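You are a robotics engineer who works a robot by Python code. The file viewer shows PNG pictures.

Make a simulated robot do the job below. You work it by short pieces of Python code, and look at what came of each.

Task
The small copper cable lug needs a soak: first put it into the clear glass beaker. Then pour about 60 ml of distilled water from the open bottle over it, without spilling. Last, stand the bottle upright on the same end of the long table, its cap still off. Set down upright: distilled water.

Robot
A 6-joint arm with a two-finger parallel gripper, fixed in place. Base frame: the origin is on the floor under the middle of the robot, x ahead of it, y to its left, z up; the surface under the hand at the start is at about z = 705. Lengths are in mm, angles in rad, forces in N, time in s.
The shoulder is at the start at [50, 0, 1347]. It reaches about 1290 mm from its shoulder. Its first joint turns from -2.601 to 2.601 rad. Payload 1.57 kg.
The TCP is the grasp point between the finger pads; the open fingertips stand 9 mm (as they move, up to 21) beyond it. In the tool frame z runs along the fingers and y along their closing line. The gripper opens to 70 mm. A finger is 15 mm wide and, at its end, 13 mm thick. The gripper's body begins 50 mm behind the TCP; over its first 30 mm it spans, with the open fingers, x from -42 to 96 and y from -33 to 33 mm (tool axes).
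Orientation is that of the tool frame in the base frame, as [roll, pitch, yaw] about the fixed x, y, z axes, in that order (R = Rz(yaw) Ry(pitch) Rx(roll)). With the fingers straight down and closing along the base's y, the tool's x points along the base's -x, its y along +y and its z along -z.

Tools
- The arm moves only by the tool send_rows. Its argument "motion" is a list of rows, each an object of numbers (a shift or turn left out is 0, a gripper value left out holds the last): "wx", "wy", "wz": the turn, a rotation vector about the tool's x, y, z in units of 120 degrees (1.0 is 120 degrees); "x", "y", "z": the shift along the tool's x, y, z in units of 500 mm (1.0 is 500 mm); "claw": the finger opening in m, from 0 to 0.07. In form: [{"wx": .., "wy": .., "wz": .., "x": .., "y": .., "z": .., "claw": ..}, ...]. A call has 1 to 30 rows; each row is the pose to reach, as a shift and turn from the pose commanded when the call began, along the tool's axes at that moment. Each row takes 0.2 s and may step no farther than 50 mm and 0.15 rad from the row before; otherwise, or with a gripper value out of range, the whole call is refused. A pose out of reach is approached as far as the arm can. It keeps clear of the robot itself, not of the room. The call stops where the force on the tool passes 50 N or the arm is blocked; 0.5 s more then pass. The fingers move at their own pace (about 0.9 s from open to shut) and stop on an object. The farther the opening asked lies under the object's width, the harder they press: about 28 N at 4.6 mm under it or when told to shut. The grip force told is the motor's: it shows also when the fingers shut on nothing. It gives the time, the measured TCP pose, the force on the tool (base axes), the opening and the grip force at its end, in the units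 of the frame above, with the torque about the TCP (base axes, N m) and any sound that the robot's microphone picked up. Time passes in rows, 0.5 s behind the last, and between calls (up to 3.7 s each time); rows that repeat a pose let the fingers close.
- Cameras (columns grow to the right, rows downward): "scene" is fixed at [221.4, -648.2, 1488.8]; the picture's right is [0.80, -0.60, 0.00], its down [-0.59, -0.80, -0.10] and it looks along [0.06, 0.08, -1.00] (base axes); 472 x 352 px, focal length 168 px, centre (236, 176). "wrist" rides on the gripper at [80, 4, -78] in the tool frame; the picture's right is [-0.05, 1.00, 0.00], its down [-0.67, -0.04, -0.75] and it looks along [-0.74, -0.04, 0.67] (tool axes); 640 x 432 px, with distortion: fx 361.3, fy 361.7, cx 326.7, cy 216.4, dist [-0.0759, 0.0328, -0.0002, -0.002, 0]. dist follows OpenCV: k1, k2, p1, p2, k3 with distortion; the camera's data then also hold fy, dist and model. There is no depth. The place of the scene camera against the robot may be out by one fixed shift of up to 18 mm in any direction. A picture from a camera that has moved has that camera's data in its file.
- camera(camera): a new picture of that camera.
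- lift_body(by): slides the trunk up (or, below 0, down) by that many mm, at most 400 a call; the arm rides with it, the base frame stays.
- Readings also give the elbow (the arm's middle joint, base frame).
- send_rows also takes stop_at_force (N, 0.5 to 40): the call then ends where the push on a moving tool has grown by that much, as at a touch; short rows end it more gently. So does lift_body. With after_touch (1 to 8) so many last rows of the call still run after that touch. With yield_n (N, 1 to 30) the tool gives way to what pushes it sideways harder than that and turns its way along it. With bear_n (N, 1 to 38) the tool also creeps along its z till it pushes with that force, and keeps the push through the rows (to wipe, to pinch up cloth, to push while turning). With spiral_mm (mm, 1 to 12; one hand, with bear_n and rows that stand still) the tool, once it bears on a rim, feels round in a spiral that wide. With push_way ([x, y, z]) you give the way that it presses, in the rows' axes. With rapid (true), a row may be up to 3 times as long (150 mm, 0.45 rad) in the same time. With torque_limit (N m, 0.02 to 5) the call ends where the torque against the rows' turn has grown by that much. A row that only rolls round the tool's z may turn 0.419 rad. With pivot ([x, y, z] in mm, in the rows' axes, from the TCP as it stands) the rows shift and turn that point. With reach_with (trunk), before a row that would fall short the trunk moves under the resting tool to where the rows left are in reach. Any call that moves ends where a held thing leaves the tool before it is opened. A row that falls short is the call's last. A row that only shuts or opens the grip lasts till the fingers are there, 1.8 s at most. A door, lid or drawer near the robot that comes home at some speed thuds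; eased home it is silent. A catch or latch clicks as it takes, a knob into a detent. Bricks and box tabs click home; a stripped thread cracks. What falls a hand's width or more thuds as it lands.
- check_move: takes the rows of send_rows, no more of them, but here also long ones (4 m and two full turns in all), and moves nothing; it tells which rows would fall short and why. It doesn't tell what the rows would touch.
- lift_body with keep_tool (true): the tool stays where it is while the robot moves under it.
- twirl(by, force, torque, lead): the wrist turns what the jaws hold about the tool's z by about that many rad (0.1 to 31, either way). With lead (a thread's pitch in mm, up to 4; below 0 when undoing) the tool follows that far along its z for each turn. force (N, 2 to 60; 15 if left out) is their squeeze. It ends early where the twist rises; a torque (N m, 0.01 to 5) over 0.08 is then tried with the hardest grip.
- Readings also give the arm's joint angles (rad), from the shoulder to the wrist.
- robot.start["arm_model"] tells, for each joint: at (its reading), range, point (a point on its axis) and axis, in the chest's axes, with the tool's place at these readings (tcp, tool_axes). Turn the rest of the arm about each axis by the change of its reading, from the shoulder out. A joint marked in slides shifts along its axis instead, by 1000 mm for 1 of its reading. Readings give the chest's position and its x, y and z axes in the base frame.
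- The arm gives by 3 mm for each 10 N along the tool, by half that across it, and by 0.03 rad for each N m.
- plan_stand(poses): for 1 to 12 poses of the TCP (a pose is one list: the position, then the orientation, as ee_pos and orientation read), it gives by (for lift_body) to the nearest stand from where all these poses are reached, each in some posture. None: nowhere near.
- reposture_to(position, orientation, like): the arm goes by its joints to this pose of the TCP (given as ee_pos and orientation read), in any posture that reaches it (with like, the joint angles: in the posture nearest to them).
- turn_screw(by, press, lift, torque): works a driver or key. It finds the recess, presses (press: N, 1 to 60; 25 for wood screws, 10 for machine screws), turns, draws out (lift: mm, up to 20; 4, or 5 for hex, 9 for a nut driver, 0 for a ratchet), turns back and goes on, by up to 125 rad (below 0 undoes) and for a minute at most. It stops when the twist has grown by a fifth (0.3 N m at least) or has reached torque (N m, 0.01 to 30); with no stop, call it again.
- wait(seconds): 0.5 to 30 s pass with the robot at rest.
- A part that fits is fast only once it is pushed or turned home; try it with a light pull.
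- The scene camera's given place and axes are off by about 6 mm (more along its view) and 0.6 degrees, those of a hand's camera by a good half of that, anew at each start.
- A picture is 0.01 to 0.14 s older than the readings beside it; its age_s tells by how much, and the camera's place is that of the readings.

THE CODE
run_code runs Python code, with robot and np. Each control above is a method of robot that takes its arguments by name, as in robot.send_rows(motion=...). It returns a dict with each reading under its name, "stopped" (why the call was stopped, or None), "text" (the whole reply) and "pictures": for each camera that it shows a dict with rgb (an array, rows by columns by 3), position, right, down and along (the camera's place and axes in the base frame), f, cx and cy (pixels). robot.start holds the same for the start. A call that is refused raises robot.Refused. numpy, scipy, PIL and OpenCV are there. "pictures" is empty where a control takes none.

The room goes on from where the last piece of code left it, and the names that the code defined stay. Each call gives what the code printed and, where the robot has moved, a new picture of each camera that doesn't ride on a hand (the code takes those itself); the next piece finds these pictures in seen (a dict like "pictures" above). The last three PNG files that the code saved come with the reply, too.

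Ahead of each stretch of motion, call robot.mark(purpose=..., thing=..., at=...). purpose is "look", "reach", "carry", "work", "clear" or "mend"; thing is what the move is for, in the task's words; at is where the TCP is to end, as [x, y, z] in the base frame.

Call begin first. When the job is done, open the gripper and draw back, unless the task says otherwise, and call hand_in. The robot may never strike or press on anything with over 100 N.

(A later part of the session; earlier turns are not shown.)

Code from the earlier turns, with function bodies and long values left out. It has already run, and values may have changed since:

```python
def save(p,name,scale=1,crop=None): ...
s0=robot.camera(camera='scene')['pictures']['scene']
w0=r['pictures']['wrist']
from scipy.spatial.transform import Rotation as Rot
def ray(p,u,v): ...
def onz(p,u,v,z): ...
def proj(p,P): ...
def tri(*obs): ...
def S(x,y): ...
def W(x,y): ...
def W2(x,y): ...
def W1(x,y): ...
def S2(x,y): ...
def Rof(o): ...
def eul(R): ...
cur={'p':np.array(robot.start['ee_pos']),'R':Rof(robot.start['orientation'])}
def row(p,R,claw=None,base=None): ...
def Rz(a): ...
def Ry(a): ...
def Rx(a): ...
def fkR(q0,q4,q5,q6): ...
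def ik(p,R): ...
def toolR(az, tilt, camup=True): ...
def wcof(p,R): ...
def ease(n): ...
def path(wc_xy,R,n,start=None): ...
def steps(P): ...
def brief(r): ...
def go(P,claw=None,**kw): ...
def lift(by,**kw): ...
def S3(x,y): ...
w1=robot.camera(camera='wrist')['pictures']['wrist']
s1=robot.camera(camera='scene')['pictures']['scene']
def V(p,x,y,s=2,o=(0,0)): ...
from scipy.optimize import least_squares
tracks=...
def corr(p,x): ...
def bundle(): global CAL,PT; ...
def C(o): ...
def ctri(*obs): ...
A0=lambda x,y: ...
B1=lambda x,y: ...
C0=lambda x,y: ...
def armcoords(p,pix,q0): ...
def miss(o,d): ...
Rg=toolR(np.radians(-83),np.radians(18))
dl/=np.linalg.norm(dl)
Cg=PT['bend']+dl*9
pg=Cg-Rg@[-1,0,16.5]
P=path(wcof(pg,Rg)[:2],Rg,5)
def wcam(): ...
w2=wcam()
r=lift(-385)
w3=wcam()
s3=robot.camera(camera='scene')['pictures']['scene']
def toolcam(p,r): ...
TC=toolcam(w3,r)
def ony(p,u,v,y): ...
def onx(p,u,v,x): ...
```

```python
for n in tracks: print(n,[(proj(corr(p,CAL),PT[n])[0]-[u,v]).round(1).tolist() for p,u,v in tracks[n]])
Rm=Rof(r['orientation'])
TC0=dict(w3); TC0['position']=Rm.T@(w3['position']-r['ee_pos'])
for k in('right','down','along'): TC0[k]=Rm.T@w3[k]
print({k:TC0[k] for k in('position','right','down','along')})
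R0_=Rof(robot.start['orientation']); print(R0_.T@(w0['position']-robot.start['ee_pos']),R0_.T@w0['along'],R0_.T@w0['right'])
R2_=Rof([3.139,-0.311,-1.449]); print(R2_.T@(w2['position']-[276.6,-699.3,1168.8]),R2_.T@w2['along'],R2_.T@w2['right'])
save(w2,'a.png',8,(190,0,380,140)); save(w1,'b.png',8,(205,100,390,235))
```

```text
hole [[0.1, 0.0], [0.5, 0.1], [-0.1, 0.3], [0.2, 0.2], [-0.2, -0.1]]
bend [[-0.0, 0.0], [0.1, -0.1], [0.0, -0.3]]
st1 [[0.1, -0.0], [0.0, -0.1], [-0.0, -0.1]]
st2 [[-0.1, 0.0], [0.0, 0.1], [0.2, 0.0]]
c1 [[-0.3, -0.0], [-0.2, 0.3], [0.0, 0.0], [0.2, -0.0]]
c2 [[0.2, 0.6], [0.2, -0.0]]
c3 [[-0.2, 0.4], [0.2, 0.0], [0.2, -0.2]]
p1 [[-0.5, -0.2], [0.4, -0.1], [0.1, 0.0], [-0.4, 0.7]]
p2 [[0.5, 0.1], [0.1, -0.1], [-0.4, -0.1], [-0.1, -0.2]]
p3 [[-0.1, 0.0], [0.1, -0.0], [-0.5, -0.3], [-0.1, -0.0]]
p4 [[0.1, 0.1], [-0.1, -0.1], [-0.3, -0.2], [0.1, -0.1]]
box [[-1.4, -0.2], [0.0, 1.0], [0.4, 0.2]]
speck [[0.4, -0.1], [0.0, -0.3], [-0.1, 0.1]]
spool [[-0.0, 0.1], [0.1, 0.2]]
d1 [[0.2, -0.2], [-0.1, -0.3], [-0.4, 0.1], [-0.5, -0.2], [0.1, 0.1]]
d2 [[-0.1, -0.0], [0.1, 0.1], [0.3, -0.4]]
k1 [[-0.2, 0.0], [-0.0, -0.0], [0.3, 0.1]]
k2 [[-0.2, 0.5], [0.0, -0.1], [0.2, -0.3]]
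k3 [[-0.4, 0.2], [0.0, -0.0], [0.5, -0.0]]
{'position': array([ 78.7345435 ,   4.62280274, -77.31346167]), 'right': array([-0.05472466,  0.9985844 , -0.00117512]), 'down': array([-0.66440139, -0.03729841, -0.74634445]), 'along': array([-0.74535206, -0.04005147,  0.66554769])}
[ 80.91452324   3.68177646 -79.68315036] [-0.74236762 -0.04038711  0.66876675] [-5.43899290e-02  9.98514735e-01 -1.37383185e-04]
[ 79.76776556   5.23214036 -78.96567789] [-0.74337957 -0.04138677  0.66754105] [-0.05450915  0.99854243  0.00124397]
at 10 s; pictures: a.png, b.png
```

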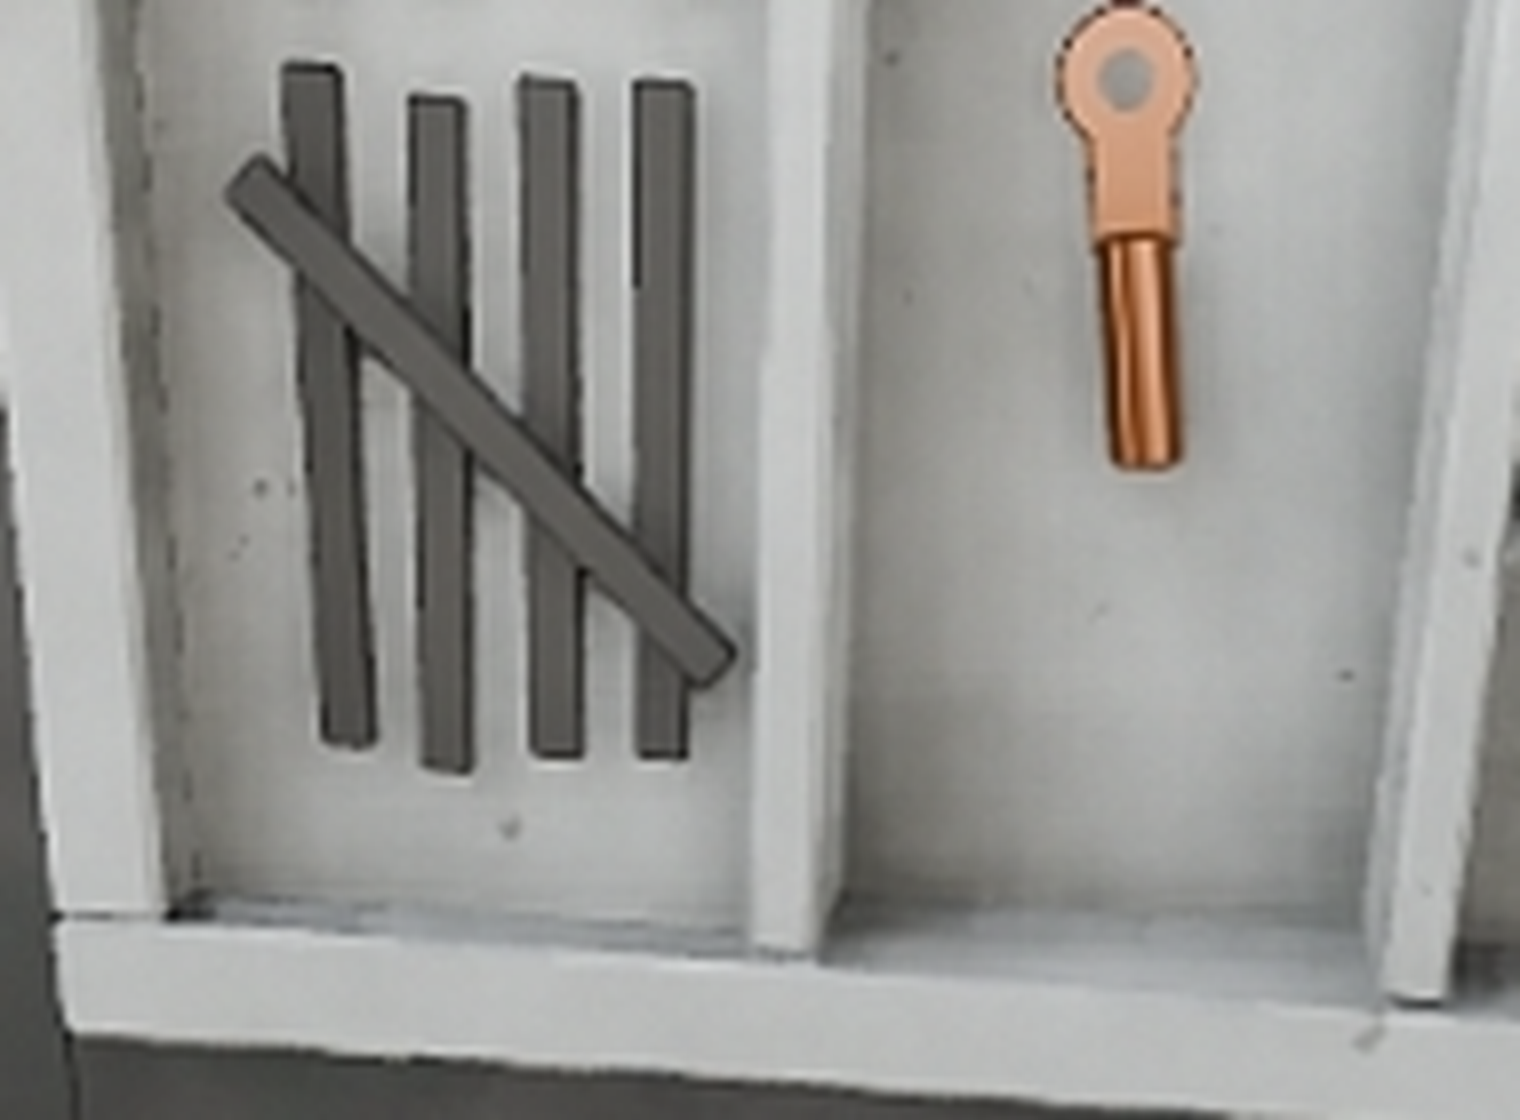

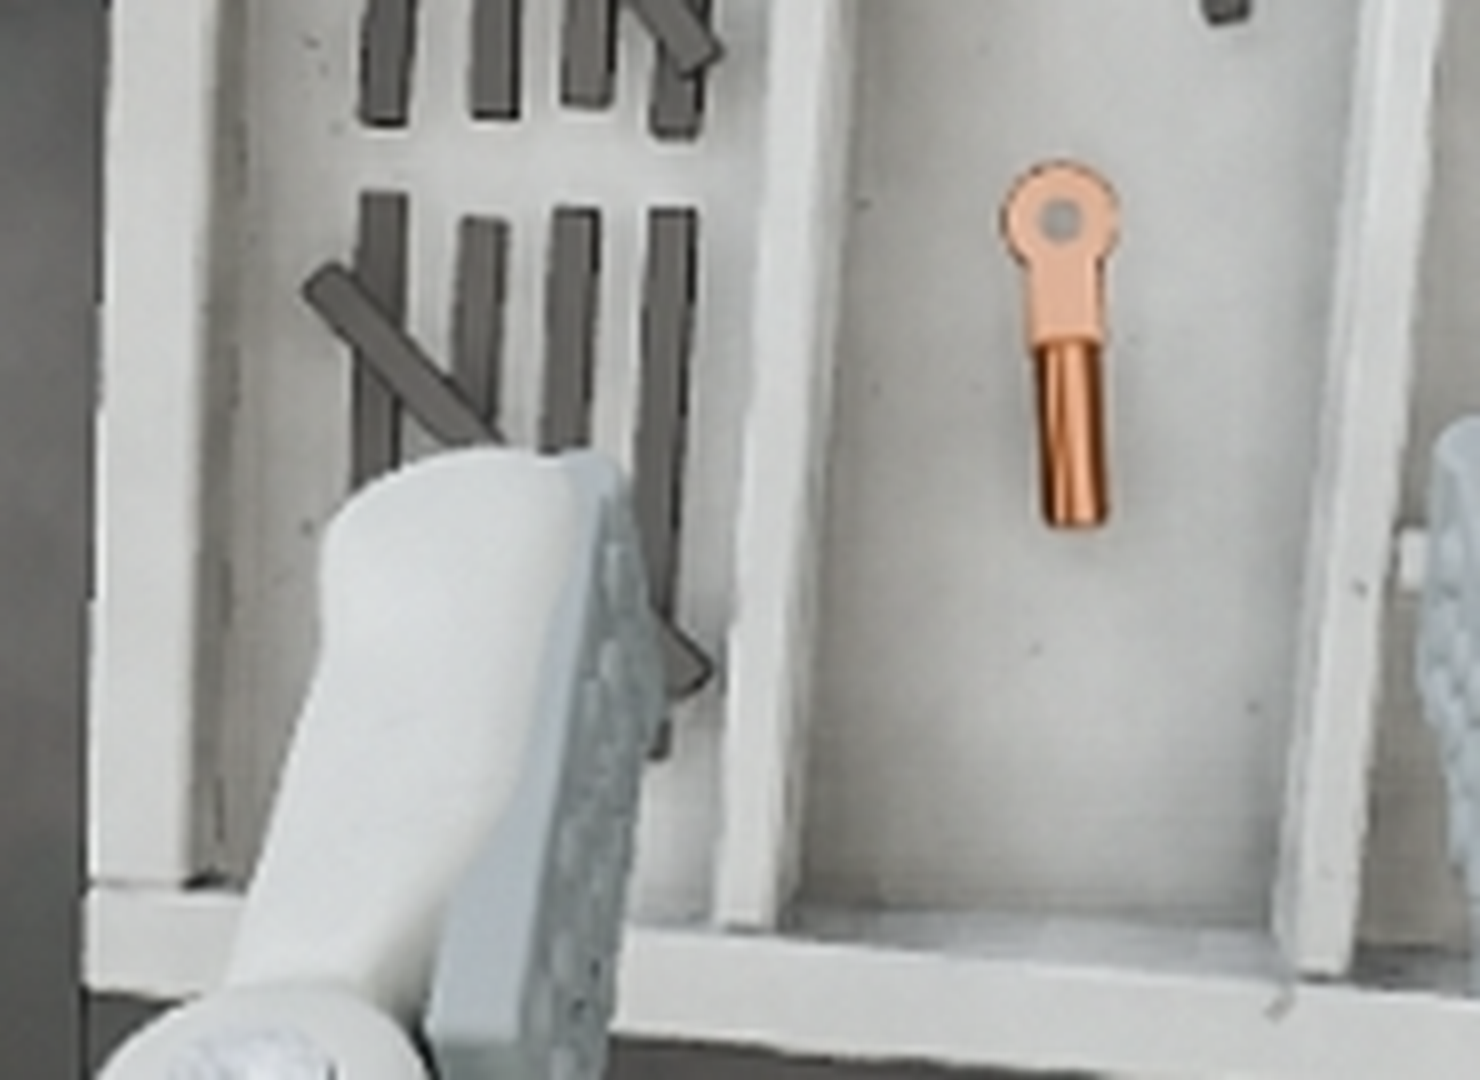

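```python
A2=lambda x,y:V(w2,x,y,8,(190,0)); A1=lambda x,y:V(w1,x,y,8,(205,100)); A3=lambda x,y:V(w3,x,y,6,(215,60))
tracks['f1']=[A2(891,57),A1(863,203),V(w3,478,11)]
tracks['f2']=[A2(908,297),A1(875,387),A3(223,191)]
tracks['f3']=[A2(1103,609),A1(1036,648),A3(640,773)]
tracks['f4']=[A2(1472,556),A1(1359,587),V(w3,933,415)]
tracks['f5']=[A2(511,828),V(w3,245,543)]
tracks['k1']=[A2(438,97),A1(484,218),V(w3,57,46)]
tracks['k2']=[A2(549,79),A1(577,209),V(w3,149,32)]
tracks['k3']=[A2(664,81),A1(673,209),V(w3,250,32)]
tracks['c1'][1]=A1(84,990); tracks['c1'][3]=A2(70,1031)
TCN=dict(w3); TCN.update(position=np.array([80,4.3,-78.4]),right=np.array([-0.0545,0.9985,0.0]),along=np.array([-0.7437,-0.0406,0.6673])); TCN['down']=np.cross(TCN['along'],TCN['right'])
DP={}
def corr1(p,e):
    q=dict(p); A=np.stack([p['right'],p['down'],p['along']],1)
    q['position']=p['position']+A@e[:3]; B=A@Rot.from_rotvec(e[3:]).as_matrix()
    q['right'],q['down'],q['along']=B.T; return q
def cp(p): return corr1(p,(CAL[:6]+DP.get(id(p),0)) if 'dist' in p else CAL[6:12])
def C(o): return (cp(o[0]),o[1],o[2])
def bundle(show=True):
    global CAL,PT,DP
    names=list(tracks); ids=list({id(o[0]):o[0] for n in names for o in tracks[n] if 'dist' in o[0]}.items())
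    m=len(ids); X0=np.concatenate([np.zeros(12+6*m)]+[tri(*tracks[n])[0] for n in names]); o=12+6*m
    def f(x):
        res=[x[:3]/2.2,x[3:6]/0.004,x[6:9]/12,x[9:12]/0.008,x[12:o]/np.tile([.5,.5,.5,.0015,.0015,.0015],m)]
        cams={k:corr1(p,x[:6]+x[12+6*j:18+6*j]) for j,(k,p) in enumerate(ids)}; sc=corr1(s0,x[6:12])
        t=corr1(TCN,x[:6])
        for a,b in [((491,468),(850,457)),((336,538),(1015,518))]:
            ys=[]
            for q in(a,b):
                oo,d=ray(*V(t,*q)); ys.append((oo+d*(9-oo[0])/d[0])[1])
            res.append([sum(ys)/2/0.4])
        for i,n in enumerate(names):
            for p,u,v in tracks[n]:
                e=(proj(cams.get(id(p),sc),x[o+3*i:o+3+3*i])[0]-[u,v])/0.5
                res.append(e/(1+(e/3)**2)**.25)
        return np.concatenate(res)
    sol=least_squares(f,X0,x_scale=np.r_[np.tile([1]*3+[.002]*3,m+2),np.ones(len(X0)-o)])
    CAL=sol.x[:12]; DP={k:sol.x[12+6*j:18+6*j] for j,(k,p) in enumerate(ids)}; PT={n:sol.x[o+3*i:o+3+3*i] for i,n in enumerate(names)}
    np.set_printoptions(suppress=True)
    print(CAL.round(4),np.sqrt(np.mean(sol.fun**2)))
    if show:
        for n in names: print(n,PT[n].round(1))
bundle()
TC=corr1(TCN,CAL[:6]); print(TC['position'])
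for q in [(580,311),(755,304),(562,455),(783,447)]: print(q,onx(*V(TC,*q),7.5))
for q in [(572,508),(777,502),(592,372),(748,366)]: print(q,onx(*V(TC,*q),-7.5))
for q in [(451,480),(895,465),(491,468),(850,457),(336,538),(1015,518),(470,474),(874,460)]: print(q,onx(*V(TC,*q),9))
for q,z in [((668,143),715),((673,303),712),((640,215),711.5),((699,215),711.5),((608,22),707),((713,22),707)]: print(q,onz(*C(V(w3,*q)),z).round(1))
```

```text
[-2.799  -2.3787 -5.6549 -0.0033  0.0047  0.0016 -3.6177  8.7997  2.3805
 -0.0049 -0.0037  0.0049] 0.5337057205439452
hole [ 282.5 -753.9  706. ]
bend [ 274.3 -692.2  710. ]
st1 [ 251.9 -797.1  703.8]
st2 [ 288.  -899.4  703.9]
c1 [ 463.6 -588.4  760.5]
c2 [  466.4 -1046.8   753.3]
c3 [-103.4 -588.7  766.3]
p1 [ 503.  -596.1  762. ]
p2 [ 598.1 -653.9  756.6]
p3 [ 671.8 -705.4  756.5]
p4 [ 611.3 -613.   760.3]
box [ 659.7 -527.5  907.6]
speck [ 489.1 -898.4  756. ]
spool [  82.7 -837.6  745.9]
d1 [ 333.7 -610.6  753.6]
d2 [ 219.9 -609.9  753.5]
k1 [ 395.  -744.3  738.6]
k2 [ 376.8 -747.8  738.7]
k3 [ 358.  -748.8  738.2]
f1 [ 323.7 -754.4  701.6]
f2 [ 318.5 -716.6  702.8]
f3 [ 280.8 -665.3  701.6]
f4 [ 219.2 -686.6  753.4]
f5 [ 386.  -624.8  736.8]
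[ 85.94302095   1.82126932 -80.40189123]
(580, 311) [  7.5 -14.7  18.6]
(755, 304) [ 7.5 15.5 18.5]
(562, 455) [  7.5 -15.2 -13.9]
(783, 447) [  7.5  16.3 -13.9]
(572, 508) [ -7.5 -16.  -12.4]
(777, 502) [ -7.5  16.7 -12.6]
(592, 372) [ -7.5 -14.4  19.1]
(748, 366) [-7.5 15.  19. ]
(451, 480) [  9.  -30.1 -19. ]
(895, 465) [  9.   30.8 -19.2]
(491, 468) [  9.  -24.7 -17.1]
(850, 457) [  9.   25.  -17.5]
(336, 538) [  9.  -43.9 -28.1]
(1015, 518) [  9.   44.2 -28.6]
(470, 474) [  9.  -27.5 -18. ]
(874, 460) [  9.   28.1 -18.1]
(668, 143) [ 279.  -730.7  715. ]
(673, 303) [ 274.6 -691.9  712. ]
(640, 215) [ 284.3 -713.3  711.5]
(699, 215) [ 270.2 -714.4  711.5]
(608, 22) [ 293.9 -754.   707. ]
(713, 22) [ 270.9 -755.7  707. ]
at 10 s; pictures: none, as the robot has not moved
```

```python
r=lift(-57.5,stop_at_force=5)
w4=wcam(); save(w4,'a.png',2)
```

```text
{'stopped': 'the arm was blocked (upper arm on something outside, right, 0.87 m up); the commanded pose is now the measured one', 't': 14.7, 'ee_pos': [276.1, -699.3, 729.4], 'orientation': [-3.141, -0.315, -1.45], 'wrist_force': [0.7, 0.3, -0.8], 'moment': [0.0, 0.0, 0.0], 'finger_gap': 29.5, 'grip_force': 0.0, 'joint angles': [1.241, 0.0, 0.087, 0.112, -0.068, -1.265, -2.922], 'the upper arm leant on something, up to 54 N': '', 'trunk travel left (down, up)': [-400.0, 570.0], 'chest position': [-1.0, 0.5, 904.1], 'hardest press of base, trunk or arm so far': '54 N', 'stops so far': 1}
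cmd [ 276.1 -699.3  729.4] err [0. 0. 0.]
at 15 s; hardest press of base, trunk or arm so far: 54 N; pictures: scene, a.png
```

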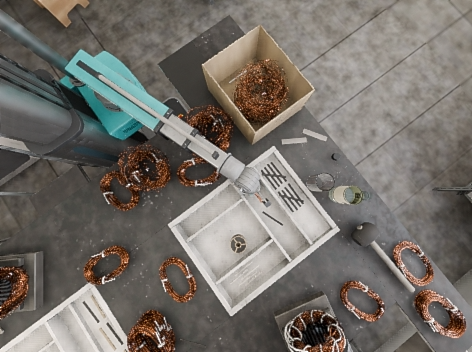

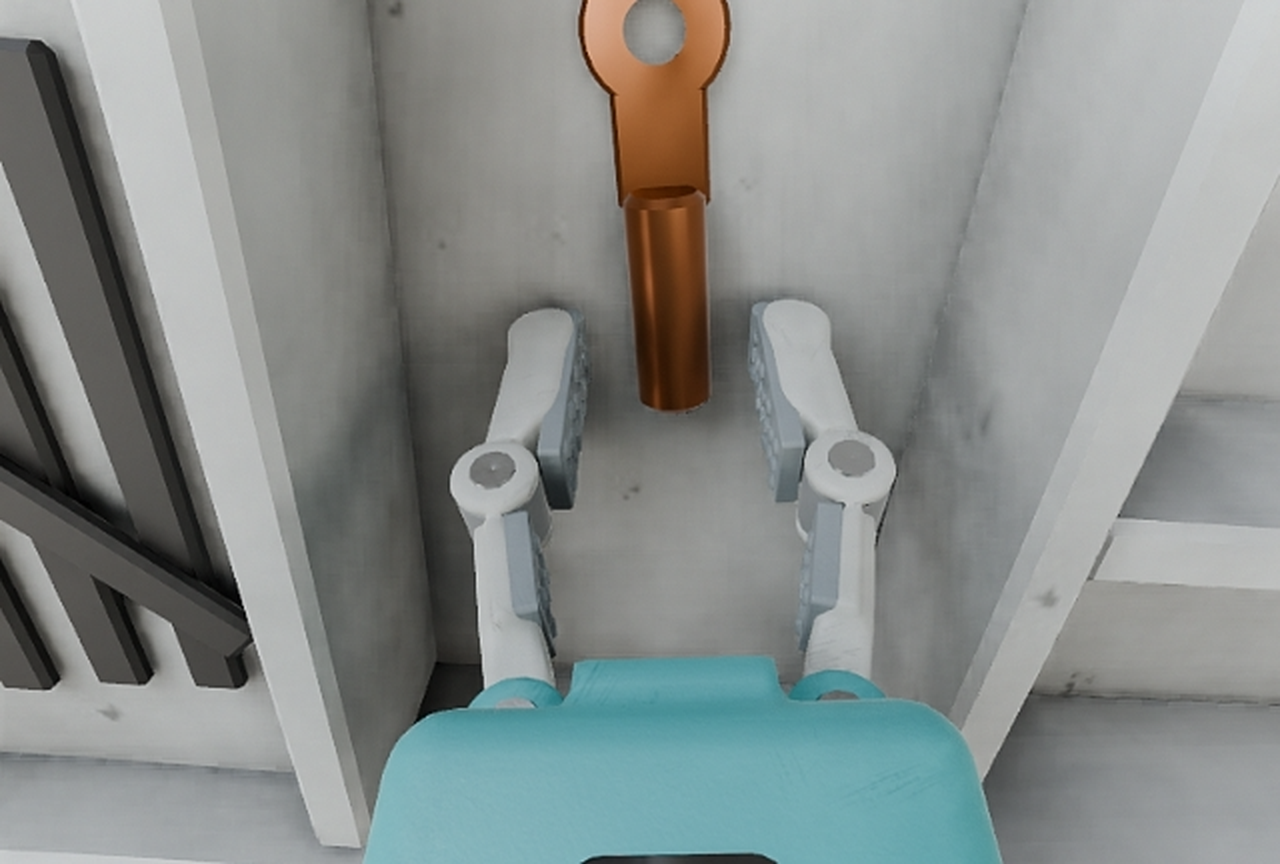

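```python
robot.mark(purpose='mend',thing='copper cable lug',at=[276.5,-699,732])
r=lift(4.5)
cur['p']=np.array(r['ee_pos']);cur['R']=Rof(r['orientation'])
w5=wcam()
s5=robot.camera(camera='scene')['pictures']['scene']
im=np.concatenate([s3['rgb'][70:250,80:330],s5['rgb'][70:250,80:330]],1); save({'rgb':im},'b.png',3.2); save(w5,'a.png',2)
tracks['hole'].append(V(w4,654,29)); tracks['f1'].append(V(w4,395,8)); tracks['f2'].append(V(w4,441,245)); tracks['f3'].append(V(w4,634,489)); tracks['f4'].append(V(w4,1048,598)); tracks['f5'].append(V(w4,111,713))
bundle(False)
for n in ('hole','bend','f1','f2','f3','f4'): print(n,PT[n].round(1))
```

```text
{'stopped': None, 't': 15.4, 'ee_pos': [277.5, -699.3, 731.3], 'orientation': [-3.141, -0.315, -1.45], 'wrist_force': [0.0, -0.2, 0.0], 'moment': [0.05, 0.03, 0.01], 'finger_gap': 29.5, 'grip_force': 0.1, 'joint angles': [1.241, 0.0, 0.087, 0.112, -0.068, -1.264, -2.922], 'the upper arm leant on something, up to 46 N': '', 'trunk travel left (down, up)': [-404.0, 566.0], 'chest position': [-0.1, -0.4, 908.1], 'hardest press of base, trunk or arm so far': '54 N', 'stops so far': 1}
cmd [ 276.1 -699.3  733.9] err [ 1.4  0.  -2.6]
[-2.7641 -2.5104 -5.5987 -0.0037  0.0046  0.0018 -3.5224  8.7534  2.6364
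 -0.0049 -0.0037  0.0051] 0.5240618727771303
hole [ 282.5 -753.7  706.6]
bend [ 274.3 -692.1  710.5]
f1 [ 323.7 -754.1  702.2]
f2 [ 318.6 -716.5  703.4]
f3 [ 280.8 -665.2  702.3]
f4 [ 219.6 -686.7  754.5]
at 15 s; hardest press of base, trunk or arm so far: 54 N; pictures: scene, b.png, a.png
```

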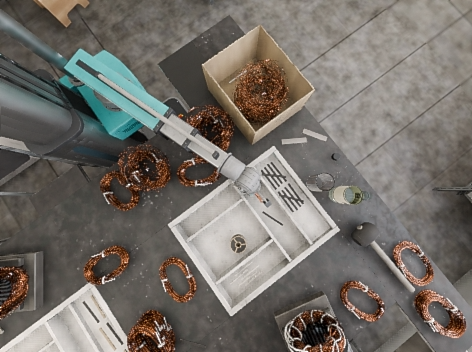

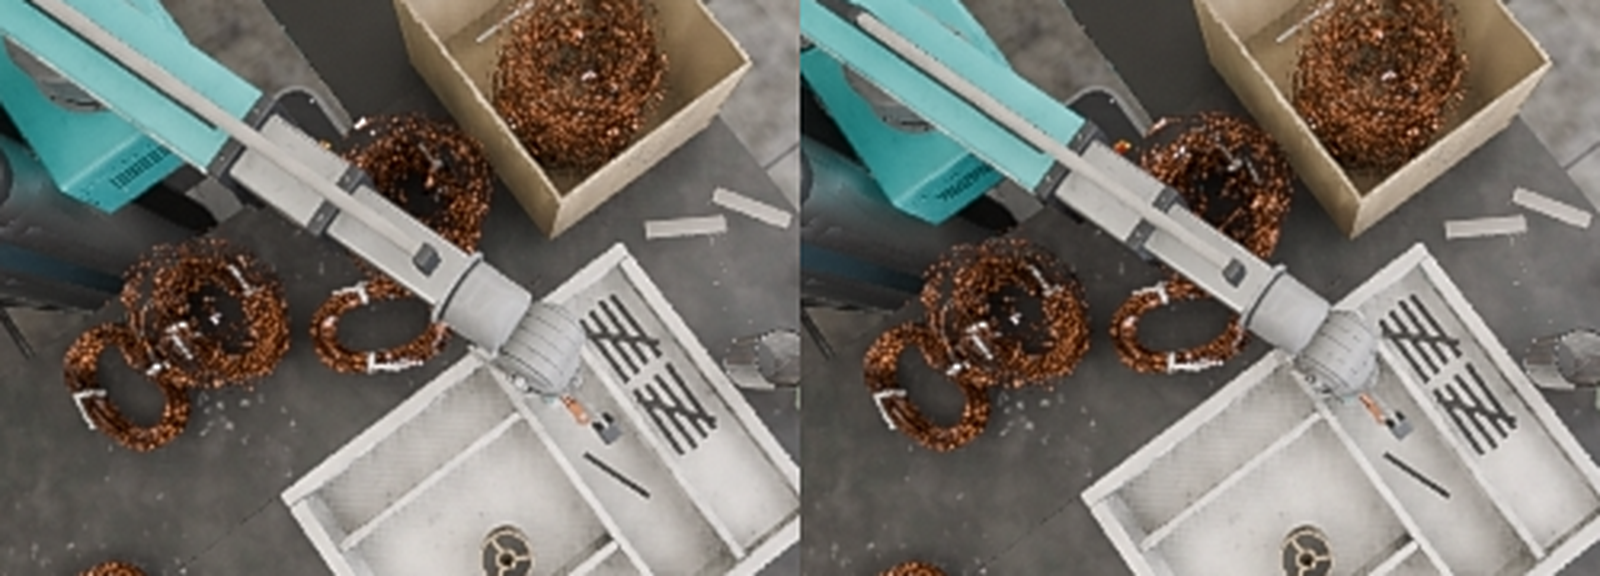

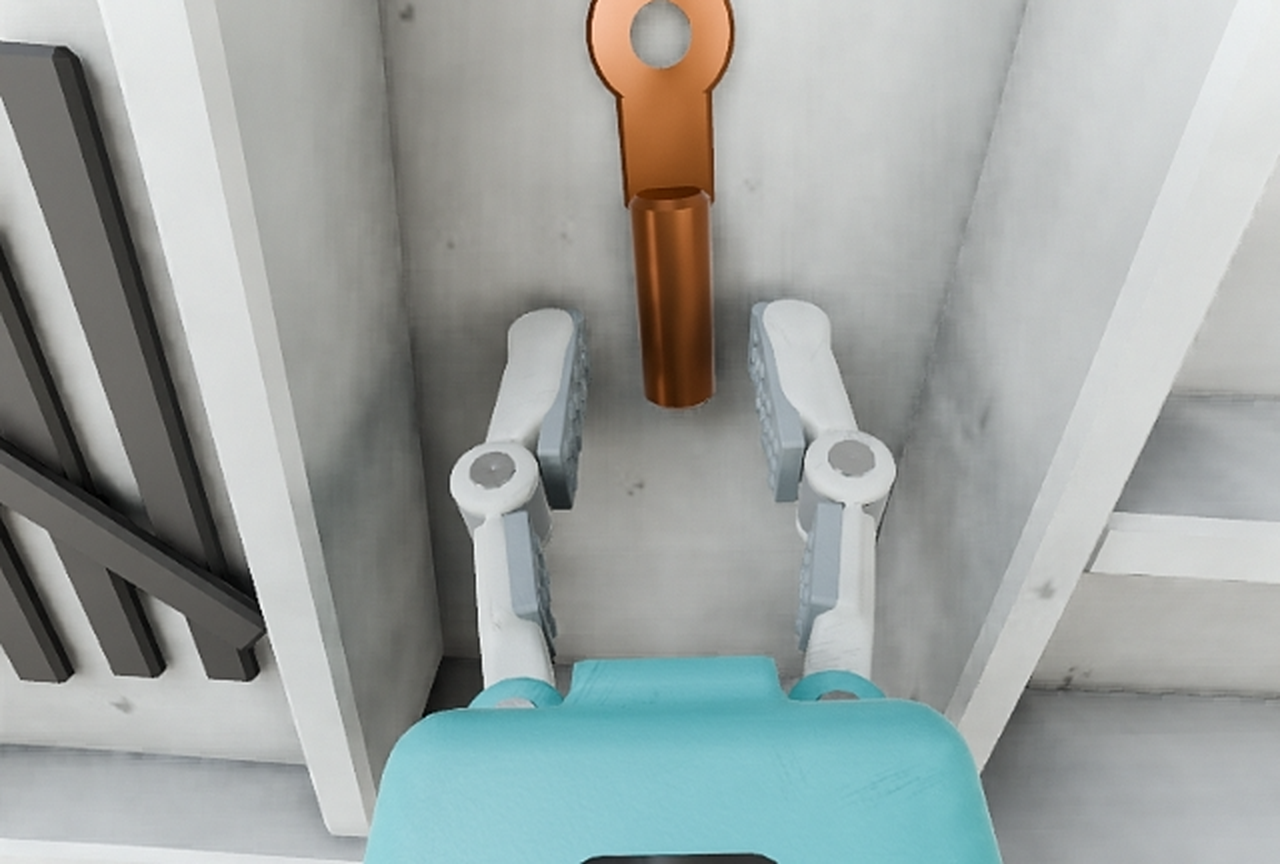

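```python
Rg=toolR(np.radians(-82.5),np.radians(8))
tip=np.array([275.8,-702.0,0]); wc=tip-207.1*Rg[:,2]
robot.mark(purpose='reach',thing='copper cable lug',at=[275.4,-699.1,726.3])
r=lift(2.6)
cur['p']=np.array(r['ee_pos']);cur['R']=Rof(r['orientation'])
P=path(wc[:2],Rg,6); print(ik(*P[-1]),steps(P))
r=go(P+[P[-1]],claw=[29,29,26,26,23,23,0])
w6=wcam(); save(w6,'a.png',2)
```

```text
{'stopped': None, 't': 16.1, 'ee_pos': [276.8, -699.8, 734.5], 'orientation': [-3.141, -0.315, -1.45], 'wrist_force': [-0.5, -0.2, 0.9], 'moment': [0.03, -0.01, 0.01], 'finger_gap': 29.5, 'grip_force': 0.0, 'joint angles': [1.241, 0.0, 0.087, 0.112, -0.068, -1.264, -2.922], 'trunk travel left (down, up)': [-407.0, 563.0], 'chest position': [1.3, -0.3, 911.4], 'hardest press of base, trunk or arm so far': '54 N', 'stops so far': 1}
cmd [ 277.5 -699.3  733.9] err [-0.7 -0.5  0.6]
{'q0': np.float64(1.253), 'r': np.float64(709.4), 'wc': array([ 272. , -673.4,  911.4]), 'q4': np.float64(-0.026), 'q5': np.float64(-1.434), 'q6': np.float64(-2.953)} (np.float64(1.7890377707253526), 0.038790922863427786)
{'stopped': None, 't': 18.3, 'ee_pos': [275.1, -699.7, 727.5], 'orientation': [3.141, -0.138, -1.444], 'wrist_force': [-0.1, 0.3, 0.9], 'moment': [0.01, -0.02, 0.0], 'finger_gap': 13.7, 'grip_force': 27.8, 'joint angles': [1.253, 0.0, 0.103, 0.127, -0.026, -1.436, -2.95], "joints allow a turn about the tool's z of": [5.934, 0.0], 'trunk travel left (down, up)': [-407.0, 563.0], 'chest position': [-0.6, -0.1, 912.0], 'hardest press of base, trunk or arm so far': '54 N', 'stops so far': 1}
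cmd [ 275.4 -699.1  727.2] err [-0.3 -0.6  0.3] [-0.0012 -0.0016  0.0041]
at 18 s; hardest press of base, trunk or arm so far: 54 N; pictures: scene, a.png
```

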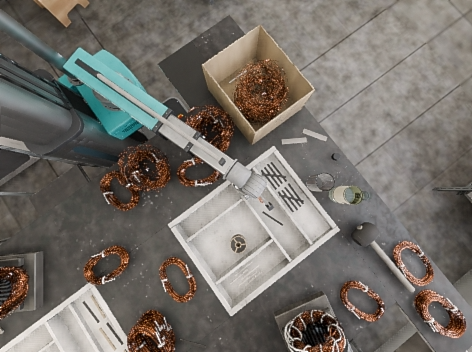

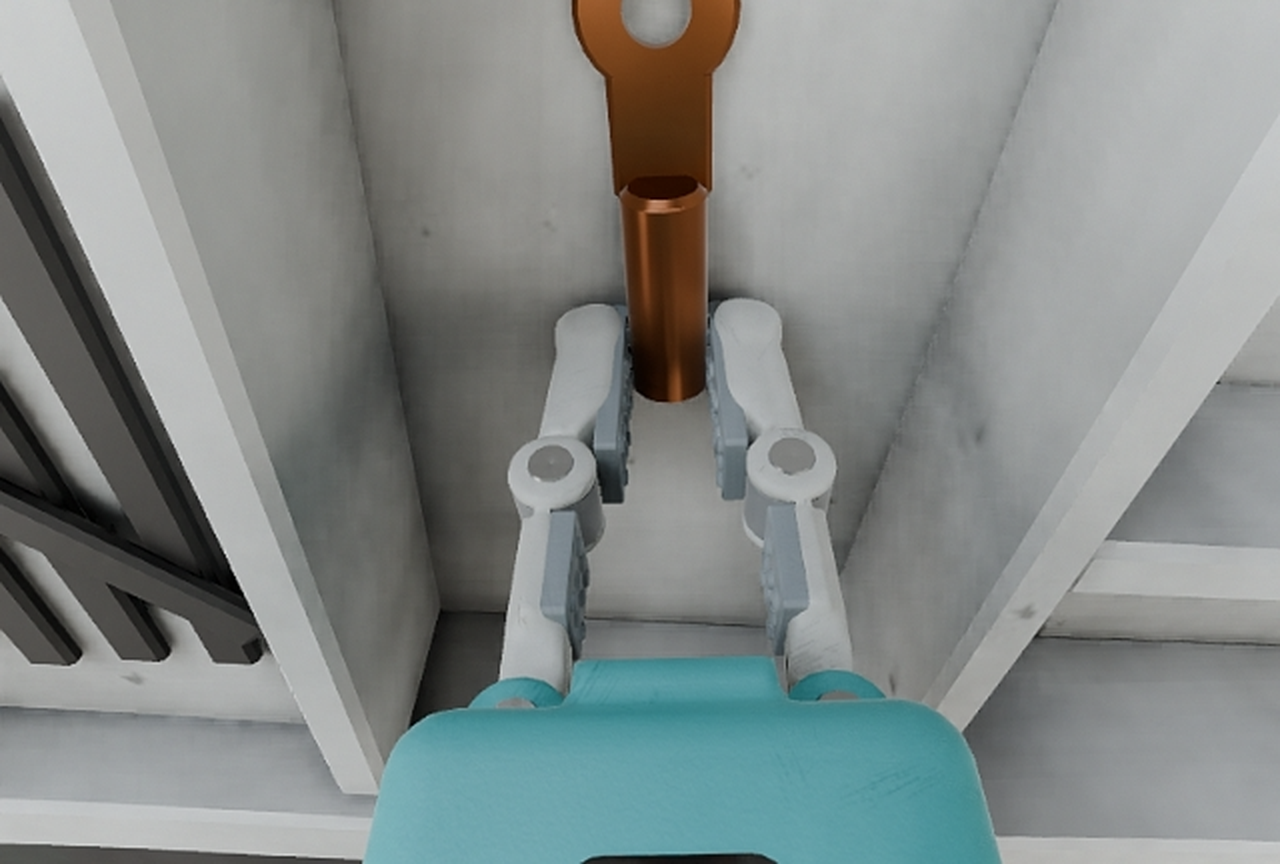

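```python
def fitcircle(obs,x0,fixz=None):
    rays=[ray(*C(o)) for o in obs]
    def f(x):
        z=fixz if fixz else x[2]
        return [np.linalg.norm((o+d*(z-o[2])/d[2])[:2]-x[:2])-x[3] for o,d in rays]
    s=least_squares(f,x0); return s.x.round(1),np.round(s.fun,1)
rim=[V(w1,*q,10,(125,0)) for q in [(150,500),(170,380),(250,280),(410,233),(580,295),(660,390),(686,510),(665,630),(280,750),(190,640)]]+[W1(*q) for q in [(458,545),(470,495),(530,458),(620,441),(780,610),(710,660),(545,650),(490,610)]]
print(fitcircle(rim,[500,-822,850,34]))
base=[V(w1,*q,10,(125,0)) for q in [(930,690),(900,790),(860,840),(780,895),(720,915),(900,590),(480,660),(535,545),(590,487)]]
print(fitcircle(base,[500,-822,757,34],758))
BK=fitcircle(rim,[500,-822,850,34])[0]
# lug in the tool frame
Rm=Rof(r['orientation']); pm=np.array(r['ee_pos'])
for n,X in [('hole',PT['hole']),('bend',PT['bend']),('ringend',PT['hole']+dl*11.7)]: print(n,(Rm.T@(X-pm)).round(1))
robot.mark(purpose='carry',thing='copper cable lug',at=[float(BK[0])+7,float(BK[1]),836])
r=lift(168)
w7=wcam(); save(w7,'a.png',2)
```

```text
(array([ 500.6, -823.2,  853.3,   34.3]), array([ 0. ,  0.4, -0.3, -1.4, -0.9,  0.2, -0.1, -0.2, -0.2, -0.7,  0.1,
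        1.2,  0. ,  0.7, -0.5,  0.8,  1. , -0.2]))
(array([ 501.8, -822.6,  757.1,   33.2]), array([ 1.3,  0.1, -0.8, -0.8,  0.4, -0.1,  1.4, -1. , -0.4]))
hole [51.1 -0.6 28.2]
bend [-9.9 -0.2 15.8]
ringend [62.7 -0.7 29.8]
{'stopped': 'the held thing left the tool; the commanded pose is now the measured one', 't': 20.0, 'ee_pos': [274.6, -699.2, 806.4], 'orientation': [3.14, -0.144, -1.443], 'wrist_force': [-0.4, 0.2, -0.2], 'moment': [-0.02, 0.0, 0.01], 'finger_gap': 0.0, 'grip_force': 23.1, 'joint angles': [1.253, 0.0, 0.101, 0.126, -0.03, -1.429, -2.948], 'trunk travel left (down, up)': [-486.0, 484.0], 'chest position': [1.0, 0.0, 990.2], 'hardest press of base, trunk or arm so far': '54 N', 'stops so far': 1}
cmd [ 274.6 -699.2  806.4] err [0. 0. 0.]
at 20 s; hardest press of base, trunk or arm so far: 54 N; pictures: scene, a.png
```

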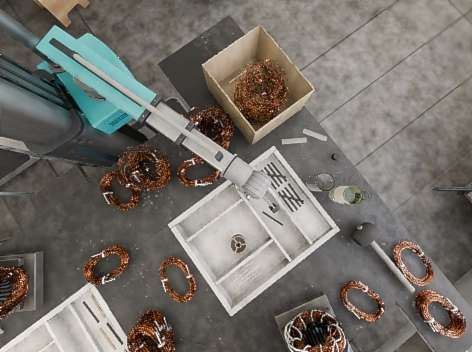

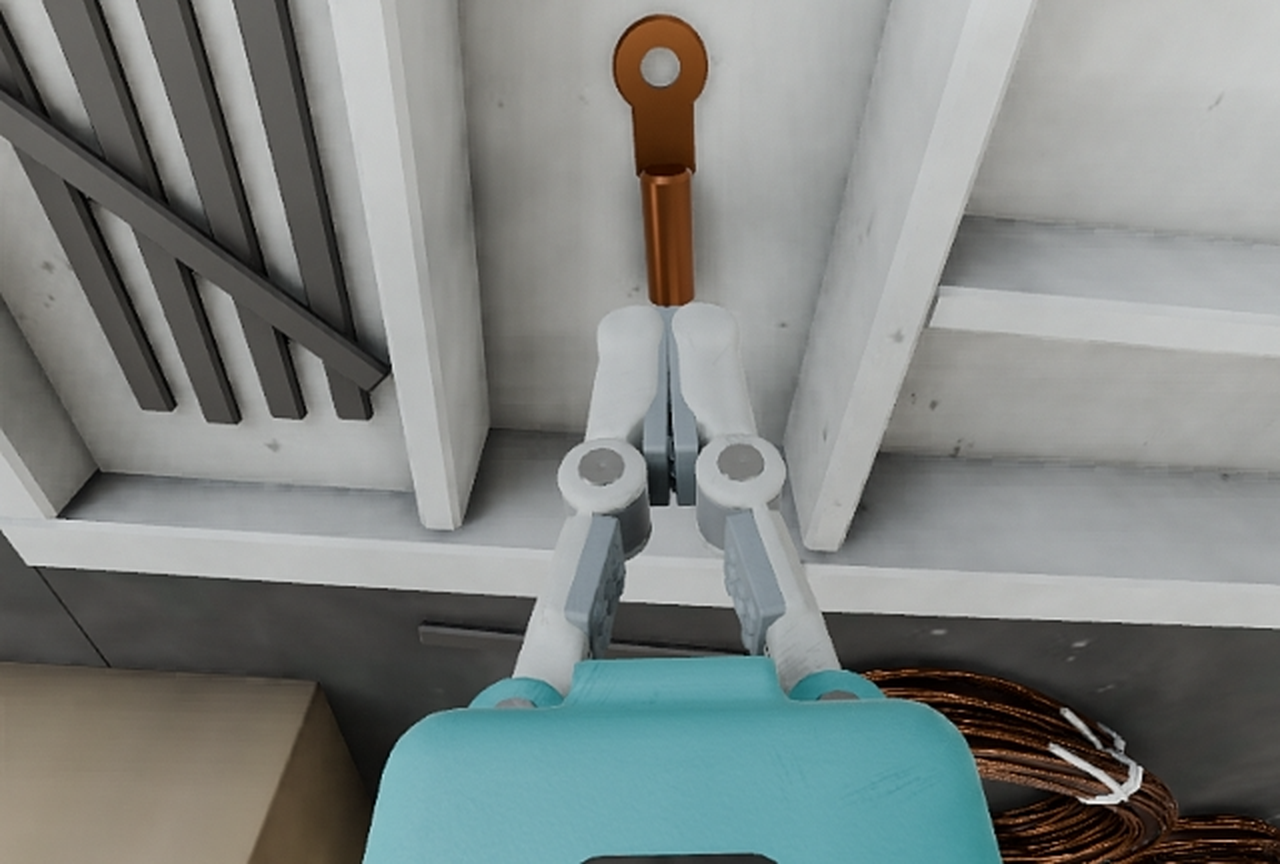

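```python
tracks['f2'].append(V(w7,500,103)); tracks['f3'].append(V(w7,636,288)); tracks['f4'].append(V(w7,897,335)); tracks['f5'].append(V(w7,272,446)); tracks['d1'].append(V(w7,440,529))
tracks['f2'].append(V(w6,426,232)); tracks['f4'].append(V(w6,1026,611)); tracks['f5'].append(V(w6,132,678))
tracks['f6']=[V(w7,783,325),A2(1346,675),A1(1253,707)]
bundle(False)
for n in ('f1','f2','f3','f4','f6'): print(n,PT[n].round(1))
for q,z in [((660,66),706),((660,14),705),((667,172),715),((671,303),710),((645,240),710),((693,240),710)]: print(q,onz(*C(V(w7,*q)),z).round(1))
save(w7,'a.png',6,(260,0,410,180)); save(s0,'b.png',14,(205,215,285,285)); save(s1,'c.png',10,(235,135,355,230))
```

```text
[-2.7423 -2.2846 -6.3422 -0.0041  0.0045  0.0021 -3.601   8.6229  1.8866
 -0.0048 -0.0037  0.0055] 0.5308684624059915
f1 [ 323.6 -754.   703. ]
f2 [ 318.5 -716.4  704.1]
f3 [ 280.8 -665.   703.1]
f4 [ 219.3 -686.2  754.8]
f6 [ 233.9 -656.6  704.3]
(660, 66) [ 278.3 -728.8  706. ]
(660, 14) [ 279.2 -740.2  705. ]
(667, 172) [ 274.7 -705.6  715. ]
(671, 303) [ 269.9 -664.8  710. ]
(645, 240) [ 279.  -684.1  710. ]
(693, 240) [ 265.6 -685.2  710. ]
at 20 s; hardest press of base, trunk or arm so far: 54 N; pictures: a.png, b.png, c.png
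```

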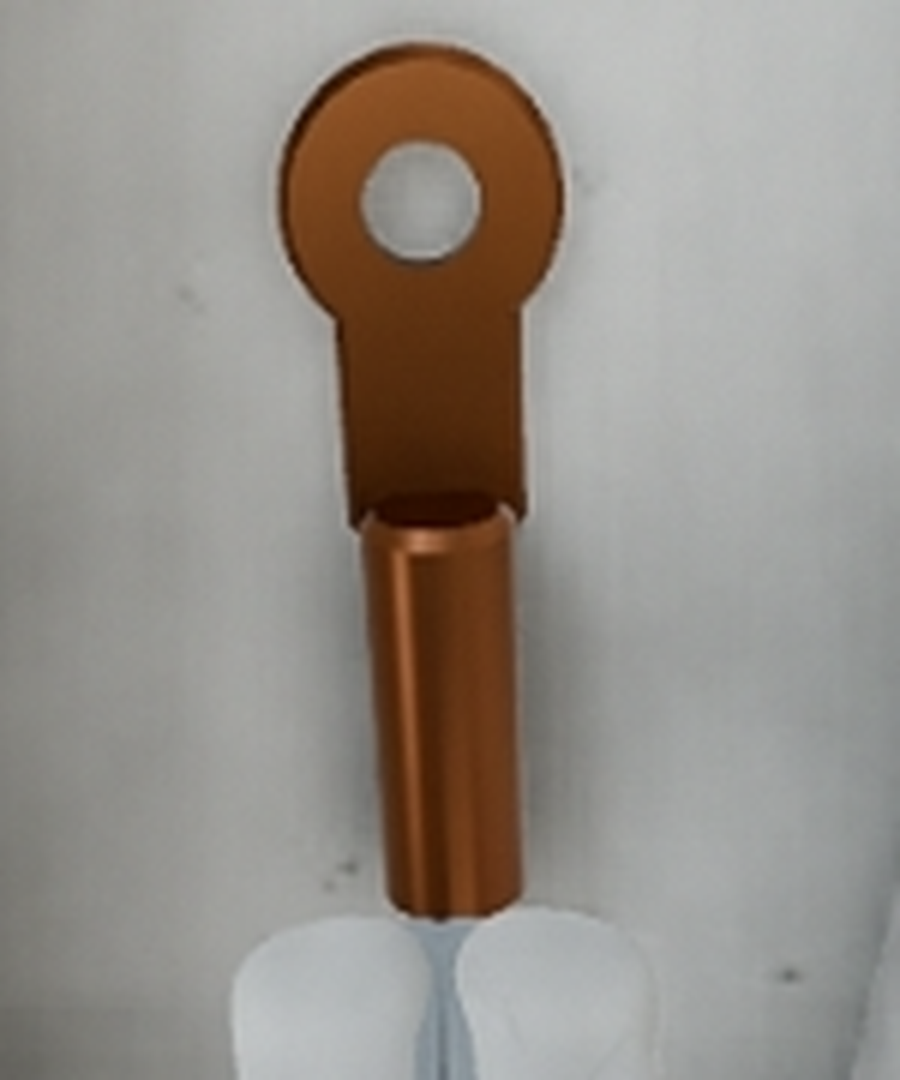

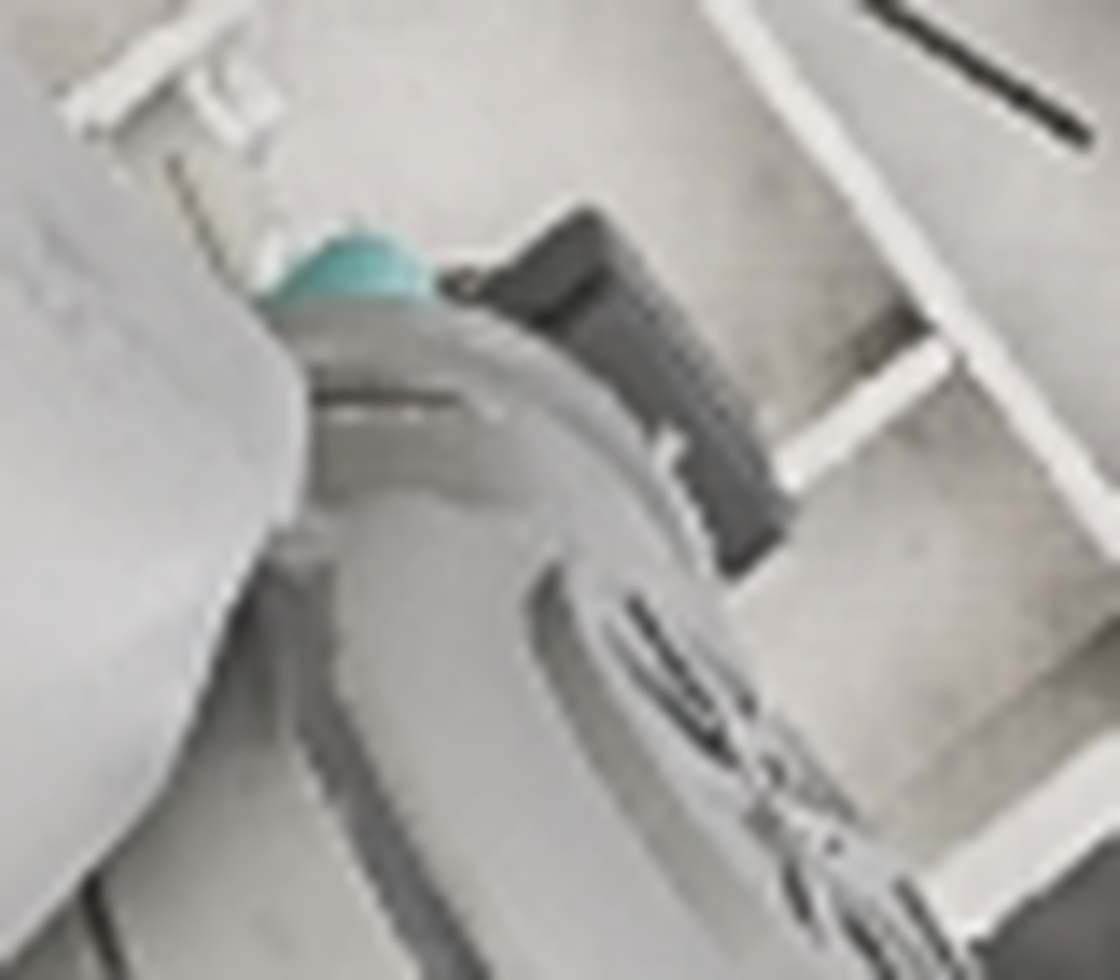

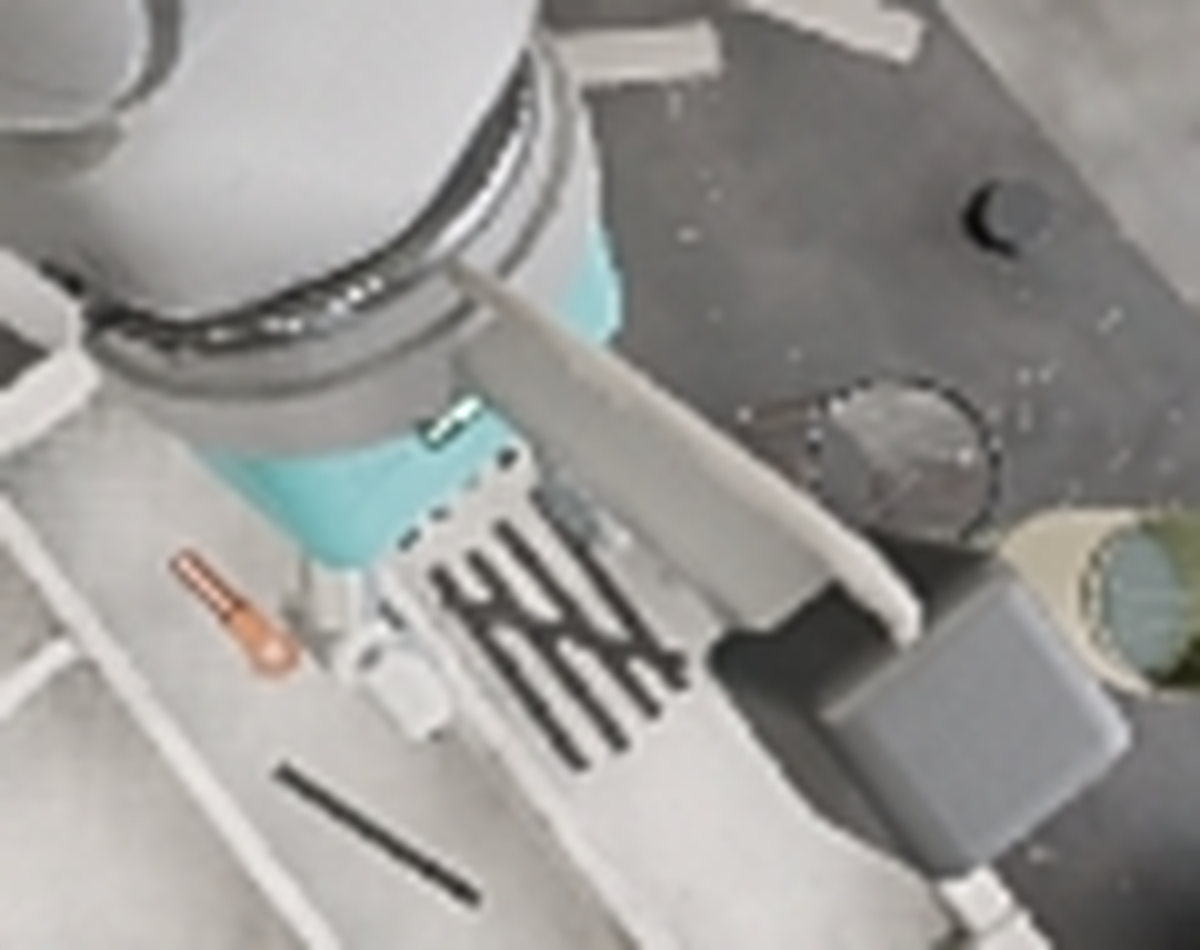

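```python
Rg=toolR(np.radians(-82.6),np.radians(1))
wc=np.array([272.3,-681.5,0])-207*Rg[:,2]
robot.mark(purpose='mend',thing='copper cable lug',at=[272.3,-681.3,723])
P=path(wc[:2],Rg,4); print(ik(*P[-1]),steps(P))
r=go(P,claw=27)
tl=r['trunk travel left (down, up)']; print(tl)
r=lift(909.3-r['chest position'][2]*.5-(r['ee_pos'][2]+186.1)*.5,stop_at_force=4)
w8=wcam(); save(w8,'a.png',2)
```

```text
{'q0': np.float64(1.256), 'r': np.float64(713.6), 'wc': array([ 271.8, -677.9,  990.7]), 'q4': np.float64(-0.003), 'q5': np.float64(-1.554), 'q6': np.float64(-2.955)} (np.float64(5.813976324597809), 0.03877064423143626)
{'stopped': None, 't': 21.3, 'ee_pos': [271.7, -682.5, 804.7], 'orientation': [3.137, -0.025, -1.444], 'wrist_force': [0.8, -0.8, -0.3], 'moment': [0.02, 0.01, 0.02], 'finger_gap': 27.1, 'grip_force': 0.1, 'joint angles': [1.253, 0.0, 0.105, 0.129, -0.007, -1.548, -2.951], "joints allow a turn about the tool's z of": [5.934, 0.0], 'trunk travel left (down, up)': [-486.0, 484.0], 'chest position': [1.1, -0.1, 990.5], 'hardest press of base, trunk or arm so far': '54 N', 'stops so far': 1}
cmd [ 272.3 -681.1  804.6] err [-0.6 -1.4  0.1] [-0.0046  0.0075  0.0024]
[-486.0, 484.0]
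{'stopped': 'the force on the tool changed by as much as was asked; the commanded pose is now the measured one', 't': 26.8, 'ee_pos': [272.4, -682.6, 725.1], 'orientation': [3.139, -0.025, -1.444], 'wrist_force': [-0.2, -0.8, 6.3], 'moment': [0.04, -0.05, -0.05], 'finger_gap': 27.1, 'grip_force': 0.5, 'joint angles': [1.255, 0.0, 0.105, 0.129, -0.005, -1.548, -2.953], 'trunk travel left (down, up)': [-407.0, 563.0], 'chest position': [0.7, 0.3, 912.2], 'hardest press of base, trunk or arm so far': '54 N', 'stops so far': 1}
cmd [ 272.4 -682.6  725.1] err [0. 0. 0.]
at 27 s; hardest press of base, trunk or arm so far: 54 N; pictures: scene, a.png
```

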